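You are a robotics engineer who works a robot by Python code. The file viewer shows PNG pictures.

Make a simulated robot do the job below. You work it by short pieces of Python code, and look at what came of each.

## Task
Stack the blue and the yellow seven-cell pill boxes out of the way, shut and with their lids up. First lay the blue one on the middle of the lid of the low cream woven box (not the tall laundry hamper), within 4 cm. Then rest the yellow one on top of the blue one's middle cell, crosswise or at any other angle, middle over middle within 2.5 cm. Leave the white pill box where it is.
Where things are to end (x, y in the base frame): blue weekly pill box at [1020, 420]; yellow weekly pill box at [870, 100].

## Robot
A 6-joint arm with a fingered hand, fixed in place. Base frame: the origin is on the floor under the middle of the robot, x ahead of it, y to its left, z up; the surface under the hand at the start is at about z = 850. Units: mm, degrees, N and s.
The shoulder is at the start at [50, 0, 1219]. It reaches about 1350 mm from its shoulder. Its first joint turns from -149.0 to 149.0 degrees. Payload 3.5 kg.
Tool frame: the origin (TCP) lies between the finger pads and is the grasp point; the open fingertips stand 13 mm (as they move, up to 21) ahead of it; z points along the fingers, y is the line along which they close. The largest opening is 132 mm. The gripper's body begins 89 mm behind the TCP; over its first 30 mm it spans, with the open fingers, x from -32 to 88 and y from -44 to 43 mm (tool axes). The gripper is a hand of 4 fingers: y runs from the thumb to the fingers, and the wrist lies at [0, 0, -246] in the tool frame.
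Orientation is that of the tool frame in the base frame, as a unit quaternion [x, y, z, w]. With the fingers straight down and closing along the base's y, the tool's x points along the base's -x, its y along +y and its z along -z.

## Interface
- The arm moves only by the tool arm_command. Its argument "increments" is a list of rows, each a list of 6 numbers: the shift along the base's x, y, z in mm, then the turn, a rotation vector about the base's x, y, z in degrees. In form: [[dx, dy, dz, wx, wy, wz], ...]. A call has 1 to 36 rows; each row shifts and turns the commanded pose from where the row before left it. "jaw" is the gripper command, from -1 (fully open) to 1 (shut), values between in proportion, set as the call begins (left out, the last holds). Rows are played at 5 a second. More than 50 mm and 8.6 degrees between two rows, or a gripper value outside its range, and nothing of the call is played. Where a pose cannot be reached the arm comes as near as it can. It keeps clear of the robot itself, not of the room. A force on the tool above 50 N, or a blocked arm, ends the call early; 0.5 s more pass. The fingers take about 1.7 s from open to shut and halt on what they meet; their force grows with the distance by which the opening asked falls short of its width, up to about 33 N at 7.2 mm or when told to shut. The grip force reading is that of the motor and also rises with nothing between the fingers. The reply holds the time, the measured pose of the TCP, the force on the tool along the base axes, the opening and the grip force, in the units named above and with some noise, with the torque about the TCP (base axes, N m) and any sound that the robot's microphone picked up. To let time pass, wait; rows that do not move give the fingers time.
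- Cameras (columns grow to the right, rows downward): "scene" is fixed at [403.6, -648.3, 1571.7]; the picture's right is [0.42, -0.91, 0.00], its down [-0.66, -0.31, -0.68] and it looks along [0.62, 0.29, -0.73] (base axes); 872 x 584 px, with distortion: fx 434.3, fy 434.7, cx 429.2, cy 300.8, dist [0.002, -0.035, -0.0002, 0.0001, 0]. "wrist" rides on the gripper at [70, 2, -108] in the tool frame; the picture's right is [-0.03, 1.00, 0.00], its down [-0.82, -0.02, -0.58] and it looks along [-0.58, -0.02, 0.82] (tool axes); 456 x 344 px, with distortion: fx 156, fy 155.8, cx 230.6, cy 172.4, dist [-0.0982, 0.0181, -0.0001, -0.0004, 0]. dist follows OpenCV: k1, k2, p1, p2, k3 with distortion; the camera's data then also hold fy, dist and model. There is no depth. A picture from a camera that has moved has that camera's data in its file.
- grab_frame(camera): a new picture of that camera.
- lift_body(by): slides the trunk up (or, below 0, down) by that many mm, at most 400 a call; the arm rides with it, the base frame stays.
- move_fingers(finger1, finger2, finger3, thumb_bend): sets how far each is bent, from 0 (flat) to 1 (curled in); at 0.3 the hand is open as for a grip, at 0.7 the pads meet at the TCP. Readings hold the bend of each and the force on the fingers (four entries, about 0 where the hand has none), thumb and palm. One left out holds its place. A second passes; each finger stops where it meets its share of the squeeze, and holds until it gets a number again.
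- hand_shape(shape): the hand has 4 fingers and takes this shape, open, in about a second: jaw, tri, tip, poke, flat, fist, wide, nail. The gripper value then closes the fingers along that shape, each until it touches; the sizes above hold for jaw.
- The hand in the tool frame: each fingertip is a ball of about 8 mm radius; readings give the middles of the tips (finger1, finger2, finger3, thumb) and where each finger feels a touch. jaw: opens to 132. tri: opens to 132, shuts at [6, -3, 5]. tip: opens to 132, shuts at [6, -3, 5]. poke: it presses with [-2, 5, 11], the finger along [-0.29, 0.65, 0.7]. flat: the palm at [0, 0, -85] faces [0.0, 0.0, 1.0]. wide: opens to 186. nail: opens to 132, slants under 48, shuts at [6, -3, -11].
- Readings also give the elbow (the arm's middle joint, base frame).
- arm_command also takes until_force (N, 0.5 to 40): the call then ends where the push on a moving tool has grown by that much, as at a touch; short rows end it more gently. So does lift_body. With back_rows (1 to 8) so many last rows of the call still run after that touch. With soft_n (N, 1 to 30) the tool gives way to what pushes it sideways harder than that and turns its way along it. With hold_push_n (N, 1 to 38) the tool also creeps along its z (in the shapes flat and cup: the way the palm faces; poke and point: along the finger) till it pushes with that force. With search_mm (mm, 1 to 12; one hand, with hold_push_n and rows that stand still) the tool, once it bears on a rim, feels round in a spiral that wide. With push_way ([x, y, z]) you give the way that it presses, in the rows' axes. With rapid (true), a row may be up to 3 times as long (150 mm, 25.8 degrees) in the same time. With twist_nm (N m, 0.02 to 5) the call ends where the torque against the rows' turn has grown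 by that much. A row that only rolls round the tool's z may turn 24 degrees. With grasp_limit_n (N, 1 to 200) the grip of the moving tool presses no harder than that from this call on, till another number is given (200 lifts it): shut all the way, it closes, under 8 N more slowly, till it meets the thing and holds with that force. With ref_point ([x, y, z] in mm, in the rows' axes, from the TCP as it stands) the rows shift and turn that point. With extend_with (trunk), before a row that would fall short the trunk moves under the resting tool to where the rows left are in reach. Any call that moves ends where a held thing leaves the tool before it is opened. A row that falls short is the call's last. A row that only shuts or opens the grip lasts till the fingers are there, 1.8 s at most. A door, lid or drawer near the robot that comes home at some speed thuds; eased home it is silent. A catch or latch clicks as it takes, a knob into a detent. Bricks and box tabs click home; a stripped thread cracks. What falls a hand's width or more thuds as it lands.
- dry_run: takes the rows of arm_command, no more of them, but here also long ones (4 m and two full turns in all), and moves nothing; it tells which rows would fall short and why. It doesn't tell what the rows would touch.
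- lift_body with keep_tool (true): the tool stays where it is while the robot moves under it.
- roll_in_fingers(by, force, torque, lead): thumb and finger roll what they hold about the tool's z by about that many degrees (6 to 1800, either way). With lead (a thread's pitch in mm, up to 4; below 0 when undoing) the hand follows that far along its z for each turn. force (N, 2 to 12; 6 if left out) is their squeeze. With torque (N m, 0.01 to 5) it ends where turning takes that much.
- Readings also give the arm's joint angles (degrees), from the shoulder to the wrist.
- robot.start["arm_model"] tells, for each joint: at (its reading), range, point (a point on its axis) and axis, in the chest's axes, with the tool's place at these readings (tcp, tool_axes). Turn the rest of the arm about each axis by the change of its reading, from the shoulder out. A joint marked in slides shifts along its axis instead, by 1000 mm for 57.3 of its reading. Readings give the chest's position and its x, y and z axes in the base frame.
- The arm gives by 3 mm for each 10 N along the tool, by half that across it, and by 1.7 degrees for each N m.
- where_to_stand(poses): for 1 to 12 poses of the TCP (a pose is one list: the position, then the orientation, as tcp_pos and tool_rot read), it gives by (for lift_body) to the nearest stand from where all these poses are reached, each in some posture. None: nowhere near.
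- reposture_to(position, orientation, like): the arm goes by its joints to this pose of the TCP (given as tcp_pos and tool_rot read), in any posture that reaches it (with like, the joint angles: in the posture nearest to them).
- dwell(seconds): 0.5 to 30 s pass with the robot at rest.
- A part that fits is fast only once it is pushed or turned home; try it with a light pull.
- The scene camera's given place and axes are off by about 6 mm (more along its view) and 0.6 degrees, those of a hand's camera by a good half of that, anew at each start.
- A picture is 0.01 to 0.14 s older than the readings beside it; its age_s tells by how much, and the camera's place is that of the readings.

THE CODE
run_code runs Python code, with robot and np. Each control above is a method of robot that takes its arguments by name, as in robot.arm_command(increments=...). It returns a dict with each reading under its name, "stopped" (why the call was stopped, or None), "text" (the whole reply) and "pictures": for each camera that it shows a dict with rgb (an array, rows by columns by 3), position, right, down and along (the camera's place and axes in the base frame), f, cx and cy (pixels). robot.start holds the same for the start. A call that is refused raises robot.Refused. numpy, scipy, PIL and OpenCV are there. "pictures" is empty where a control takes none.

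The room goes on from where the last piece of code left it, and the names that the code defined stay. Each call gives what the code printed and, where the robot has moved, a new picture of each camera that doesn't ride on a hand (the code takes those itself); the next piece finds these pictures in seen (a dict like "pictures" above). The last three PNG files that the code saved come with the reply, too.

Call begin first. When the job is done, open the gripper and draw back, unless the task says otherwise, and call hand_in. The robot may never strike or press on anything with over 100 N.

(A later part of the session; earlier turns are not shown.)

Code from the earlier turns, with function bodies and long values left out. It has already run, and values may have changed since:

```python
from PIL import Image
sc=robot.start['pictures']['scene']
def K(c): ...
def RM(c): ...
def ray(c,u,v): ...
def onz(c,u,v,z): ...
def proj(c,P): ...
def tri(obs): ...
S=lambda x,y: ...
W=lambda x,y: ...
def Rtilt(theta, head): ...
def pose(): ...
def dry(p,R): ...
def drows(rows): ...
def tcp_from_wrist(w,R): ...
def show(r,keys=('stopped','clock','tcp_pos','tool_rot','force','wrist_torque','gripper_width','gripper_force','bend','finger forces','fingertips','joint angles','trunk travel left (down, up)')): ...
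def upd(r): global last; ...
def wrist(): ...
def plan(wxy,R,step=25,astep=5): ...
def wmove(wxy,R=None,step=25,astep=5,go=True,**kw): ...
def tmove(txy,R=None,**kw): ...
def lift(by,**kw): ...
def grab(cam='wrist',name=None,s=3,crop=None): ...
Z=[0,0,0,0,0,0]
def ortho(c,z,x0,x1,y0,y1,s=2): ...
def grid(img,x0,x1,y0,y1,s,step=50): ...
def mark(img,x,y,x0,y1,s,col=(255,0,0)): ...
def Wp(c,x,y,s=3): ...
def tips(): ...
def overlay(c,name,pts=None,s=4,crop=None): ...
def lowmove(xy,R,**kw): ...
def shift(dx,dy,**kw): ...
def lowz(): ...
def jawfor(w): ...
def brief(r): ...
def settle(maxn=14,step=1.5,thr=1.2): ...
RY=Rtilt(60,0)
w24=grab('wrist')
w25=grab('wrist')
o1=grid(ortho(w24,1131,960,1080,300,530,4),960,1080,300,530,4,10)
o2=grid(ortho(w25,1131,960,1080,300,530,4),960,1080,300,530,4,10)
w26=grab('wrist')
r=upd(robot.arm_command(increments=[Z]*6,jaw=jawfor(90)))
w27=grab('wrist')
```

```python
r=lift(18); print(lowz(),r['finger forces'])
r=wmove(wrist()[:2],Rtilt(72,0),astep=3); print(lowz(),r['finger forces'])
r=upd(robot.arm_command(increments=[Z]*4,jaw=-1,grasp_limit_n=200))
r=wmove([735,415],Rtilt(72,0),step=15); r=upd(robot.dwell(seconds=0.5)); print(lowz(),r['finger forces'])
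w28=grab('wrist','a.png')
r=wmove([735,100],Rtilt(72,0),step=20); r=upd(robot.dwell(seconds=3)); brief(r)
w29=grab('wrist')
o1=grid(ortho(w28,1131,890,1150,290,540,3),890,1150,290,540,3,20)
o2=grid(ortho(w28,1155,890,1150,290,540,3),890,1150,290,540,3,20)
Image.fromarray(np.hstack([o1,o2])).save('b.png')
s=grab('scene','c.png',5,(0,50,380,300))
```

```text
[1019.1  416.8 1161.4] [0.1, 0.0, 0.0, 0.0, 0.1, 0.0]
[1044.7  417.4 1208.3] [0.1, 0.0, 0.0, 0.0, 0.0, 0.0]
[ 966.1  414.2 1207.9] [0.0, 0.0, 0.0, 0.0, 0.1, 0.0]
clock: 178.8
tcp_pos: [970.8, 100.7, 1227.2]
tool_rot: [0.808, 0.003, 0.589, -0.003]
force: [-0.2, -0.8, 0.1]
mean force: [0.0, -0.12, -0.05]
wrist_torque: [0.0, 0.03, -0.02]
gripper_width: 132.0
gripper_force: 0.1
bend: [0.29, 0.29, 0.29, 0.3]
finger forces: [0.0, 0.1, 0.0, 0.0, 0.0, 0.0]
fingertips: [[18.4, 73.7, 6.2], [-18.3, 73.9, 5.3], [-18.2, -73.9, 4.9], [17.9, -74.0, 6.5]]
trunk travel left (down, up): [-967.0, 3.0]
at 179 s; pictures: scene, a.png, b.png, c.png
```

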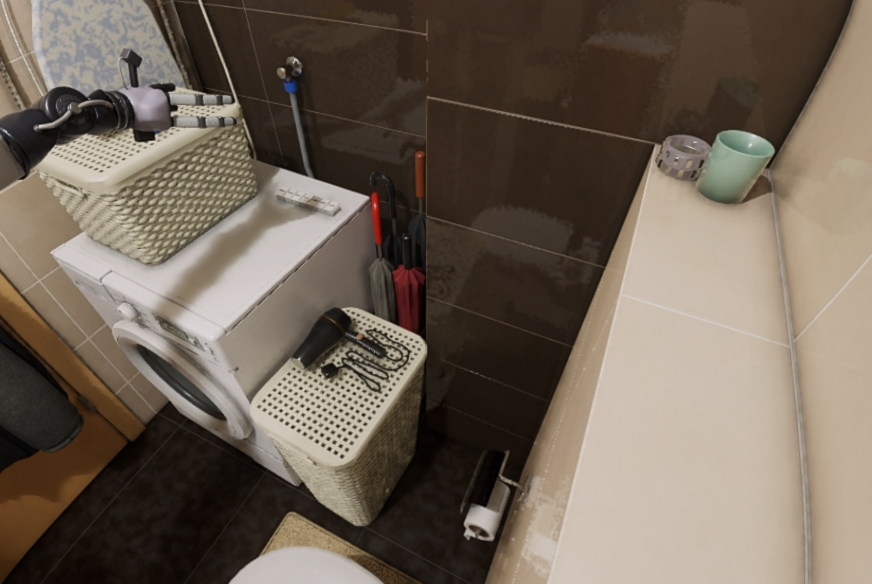

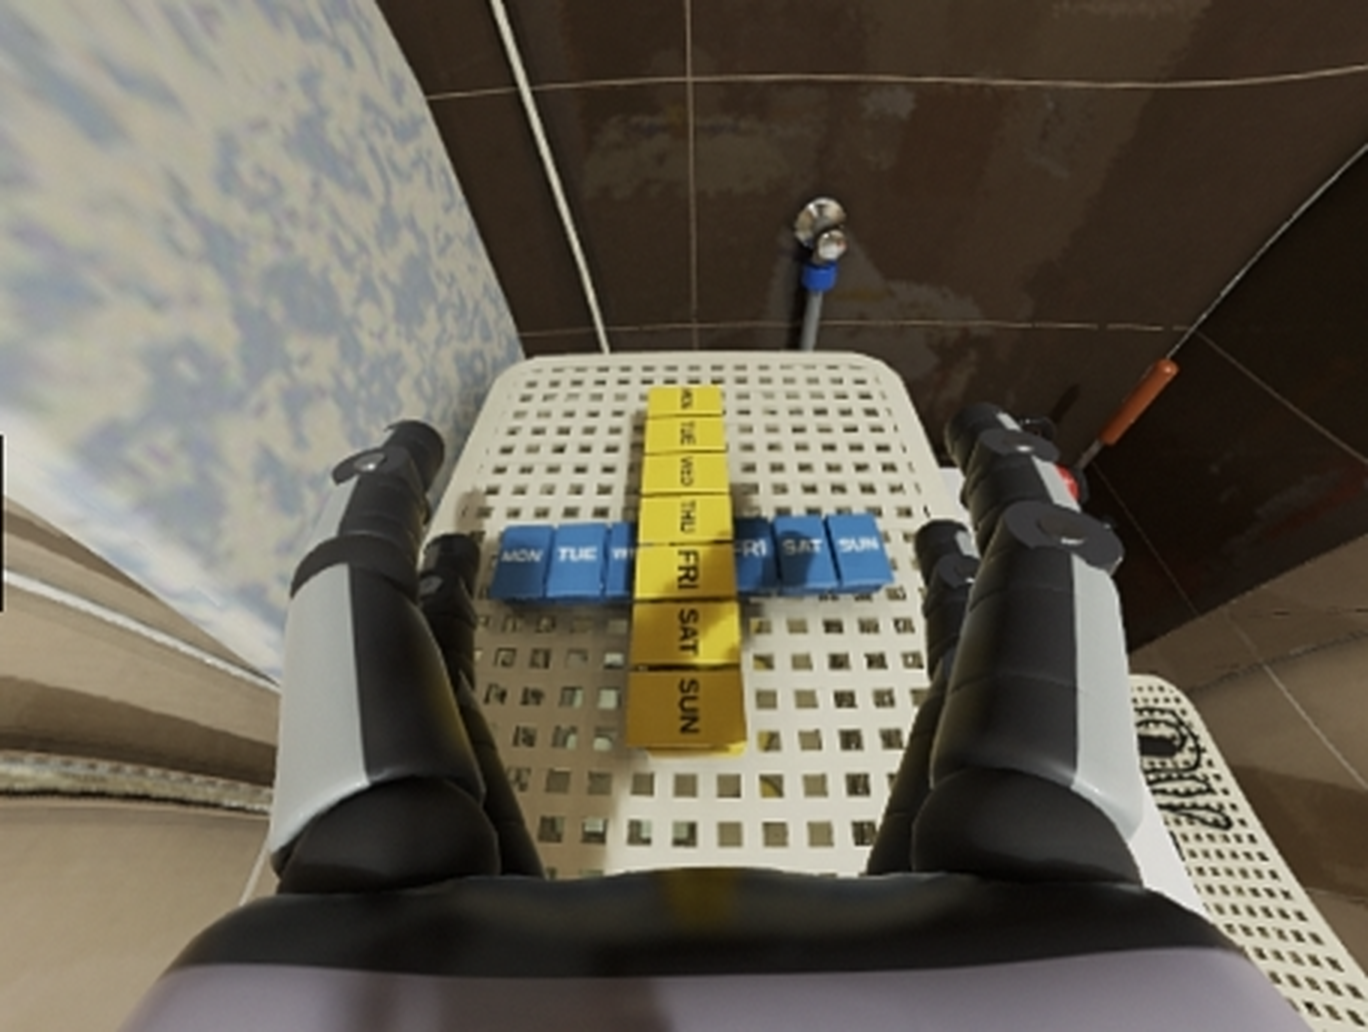

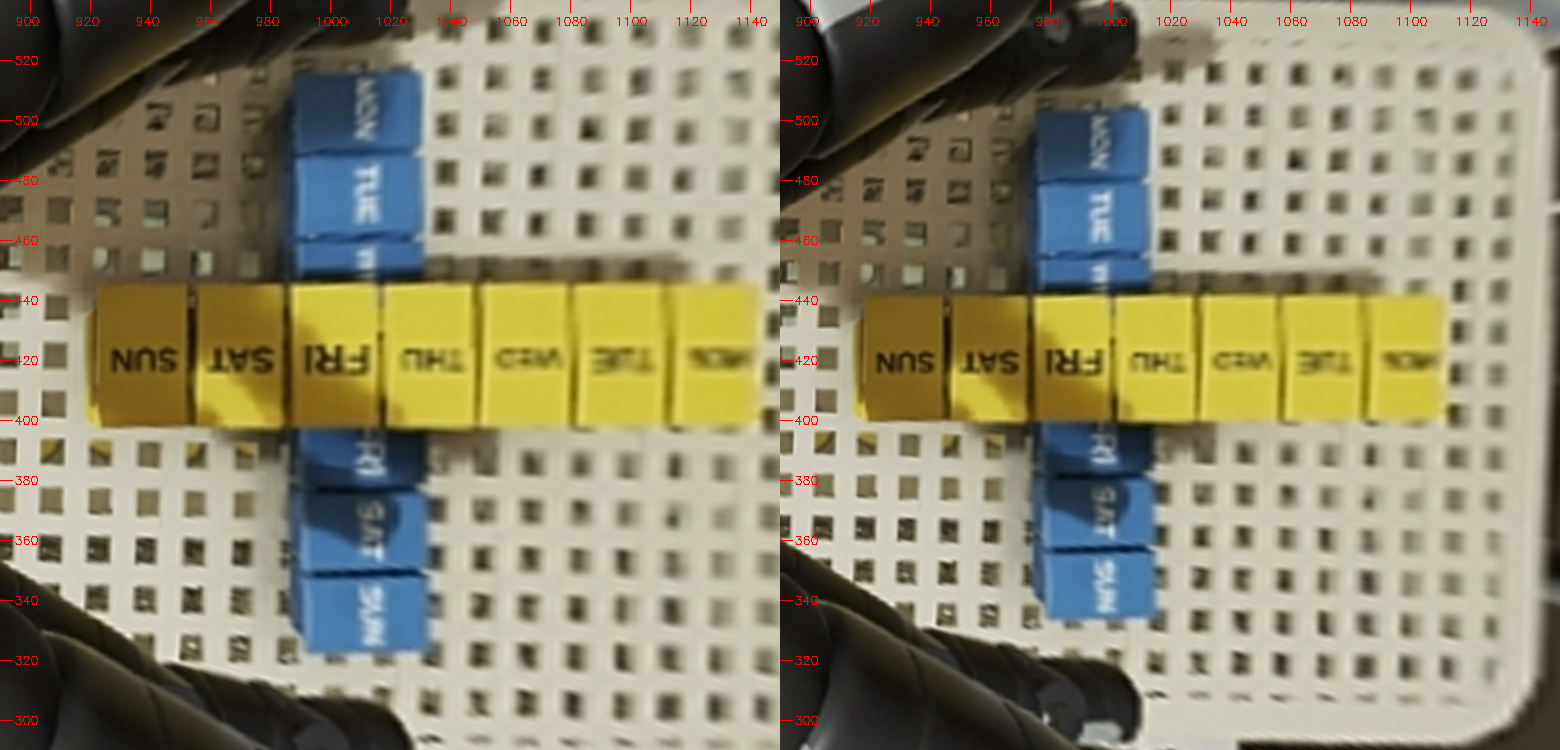

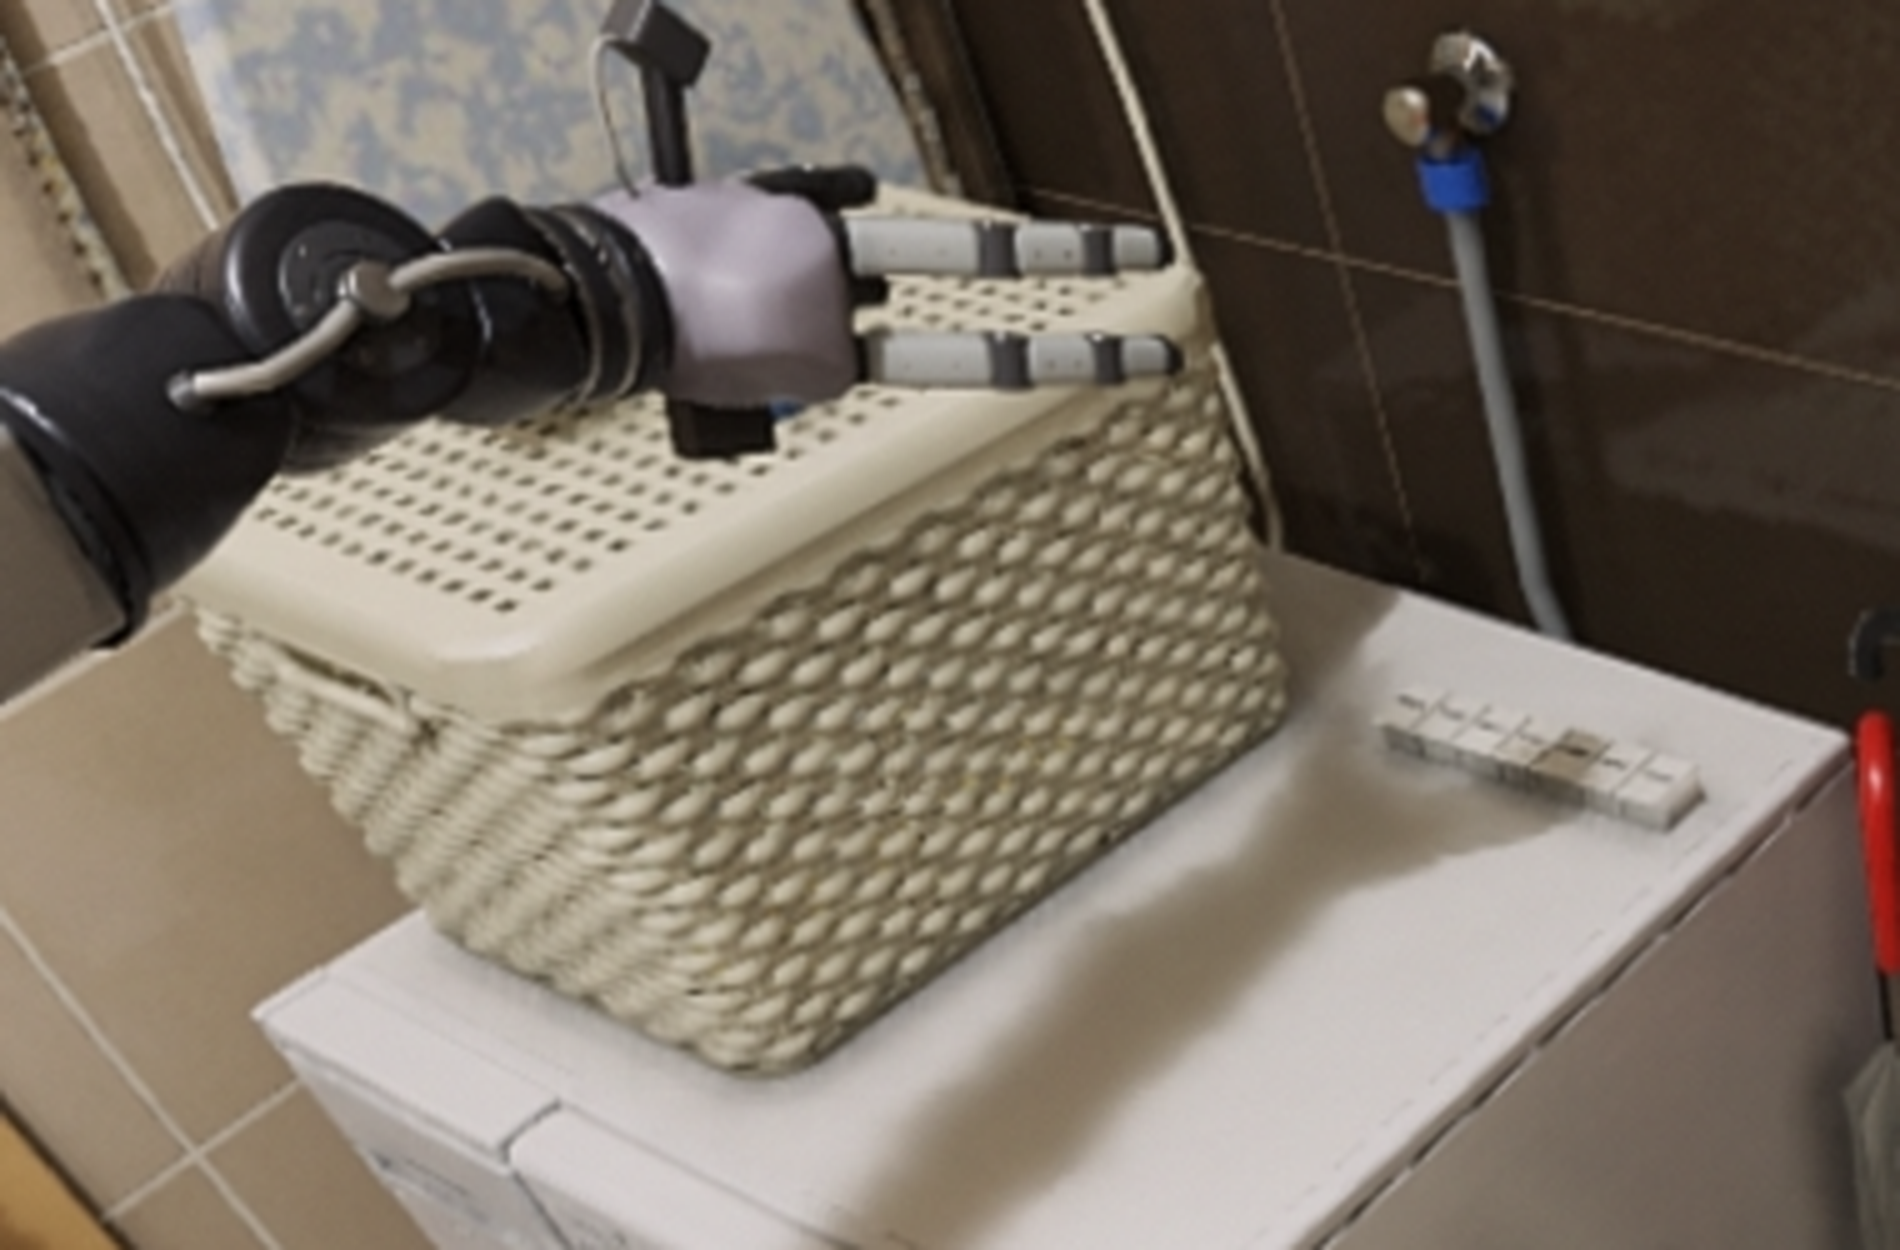

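```python
r=wmove([700,-60],Rtilt(72,0),step=20)
r=lift(-80); r=upd(robot.dwell(seconds=3)); show(r,('tcp_pos','mean force','gripper_width'))
s=grab('scene','a.png',8,(10,60,250,210))
blend=np.hstack([sc['rgb'][50:460,0:440],s['rgb'][50:460,0:440]])
Image.fromarray(blend).resize((1760,820),Image.LANCZOS).save('b.png')
```

```text
{'tcp_pos': [934.5, -60.6, 1146.0], 'mean force': [-0.02, -0.08, -0.23], 'gripper_width': 132.0}
at 185 s; pictures: scene, a.png, b.png
```

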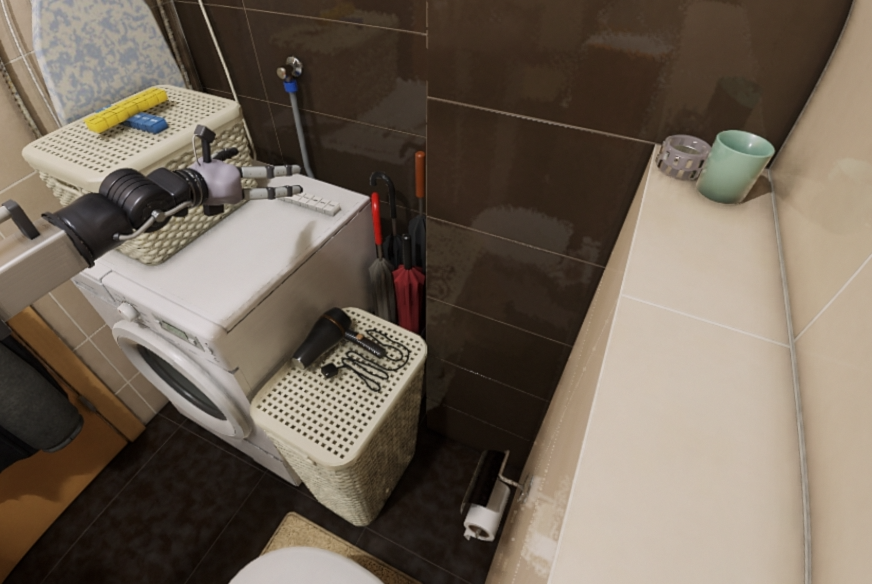

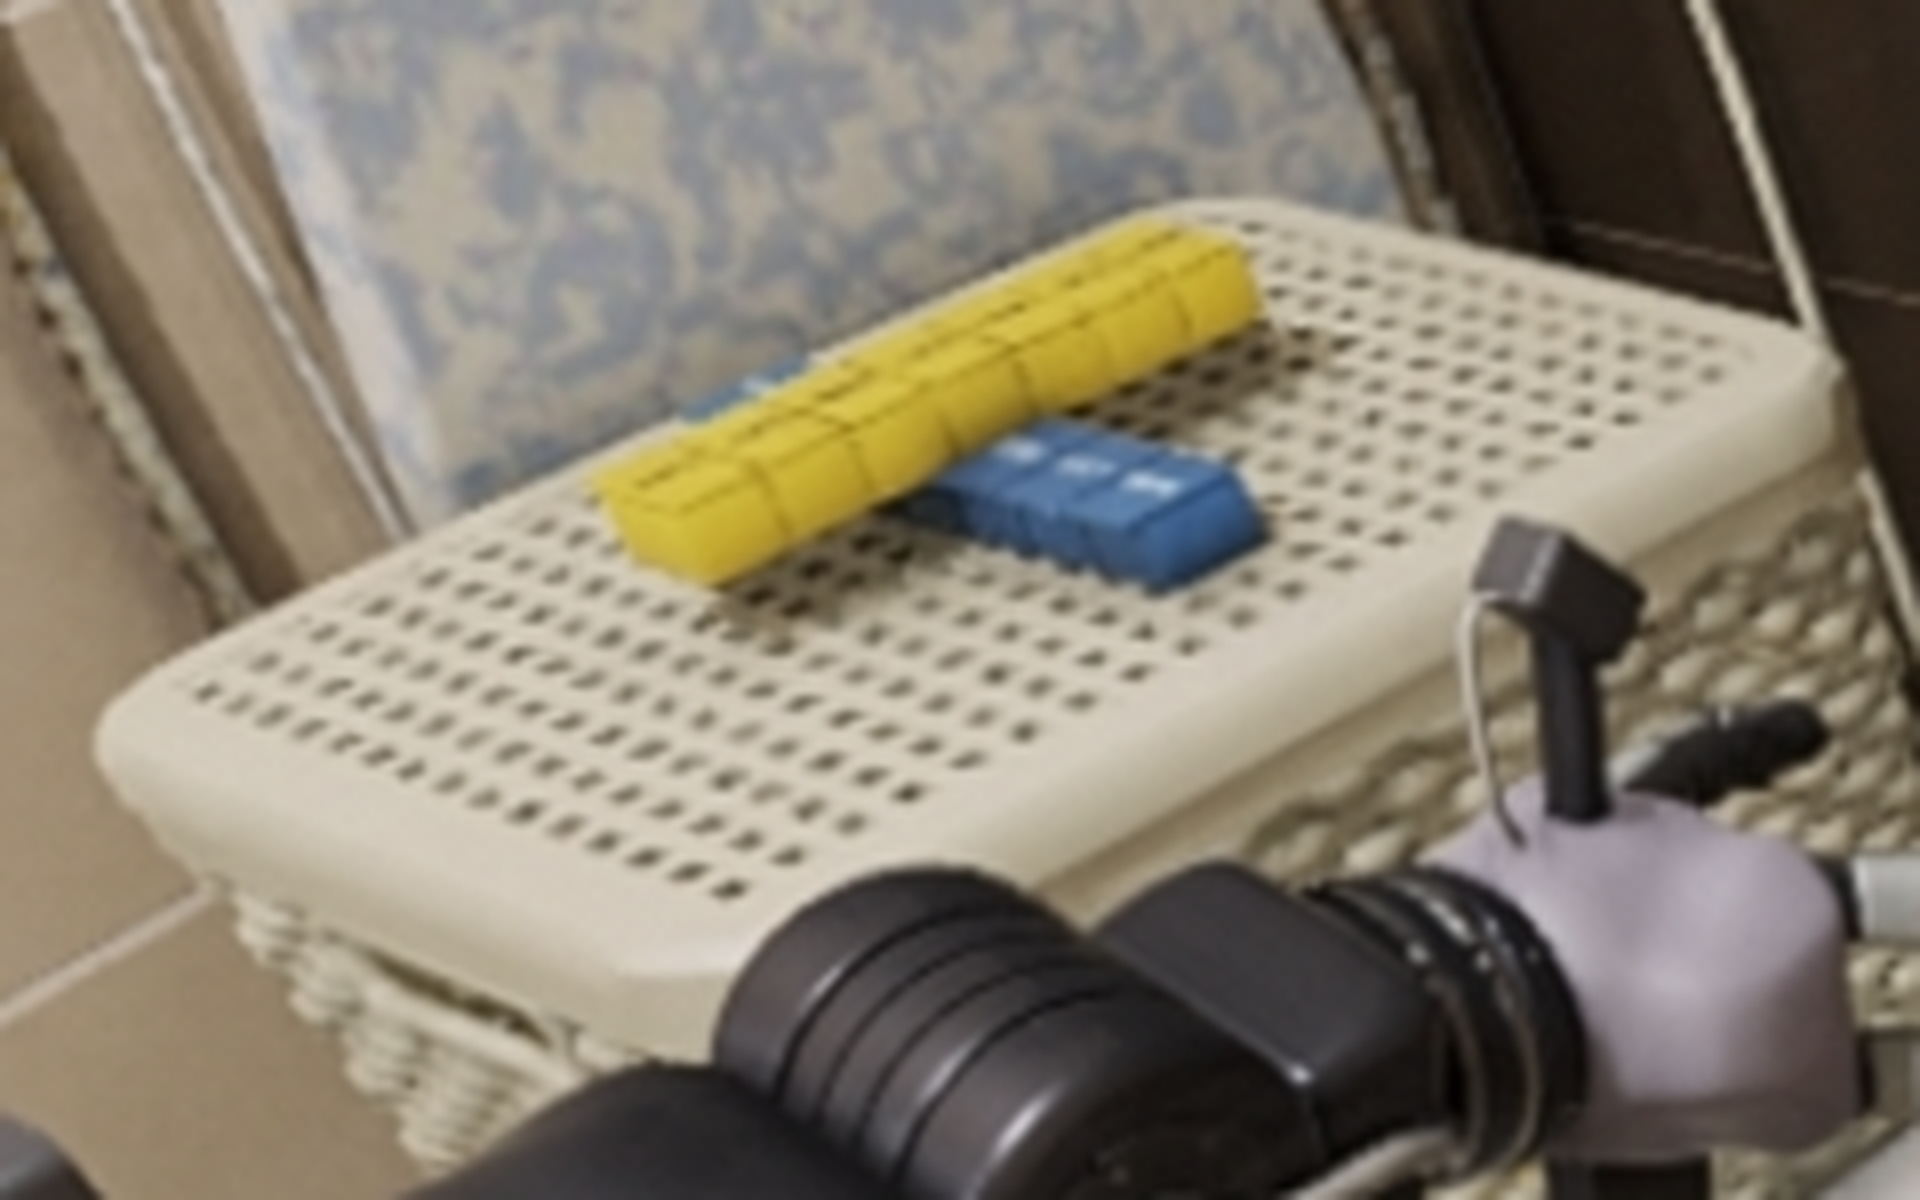

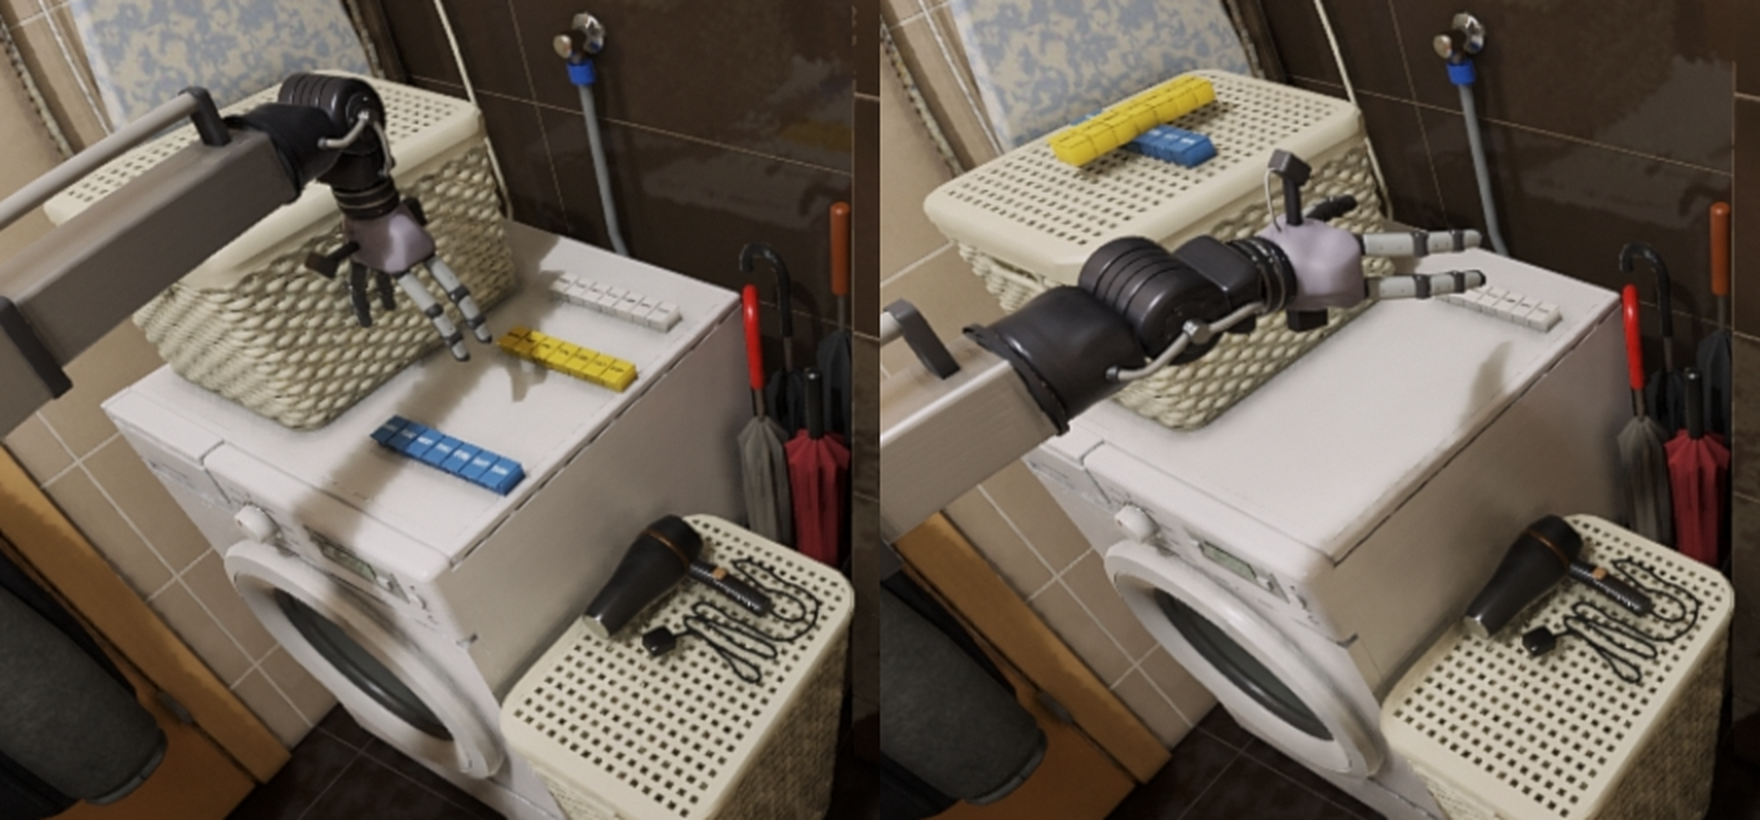

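Request:
hand_in()

```text
Handed in.
```

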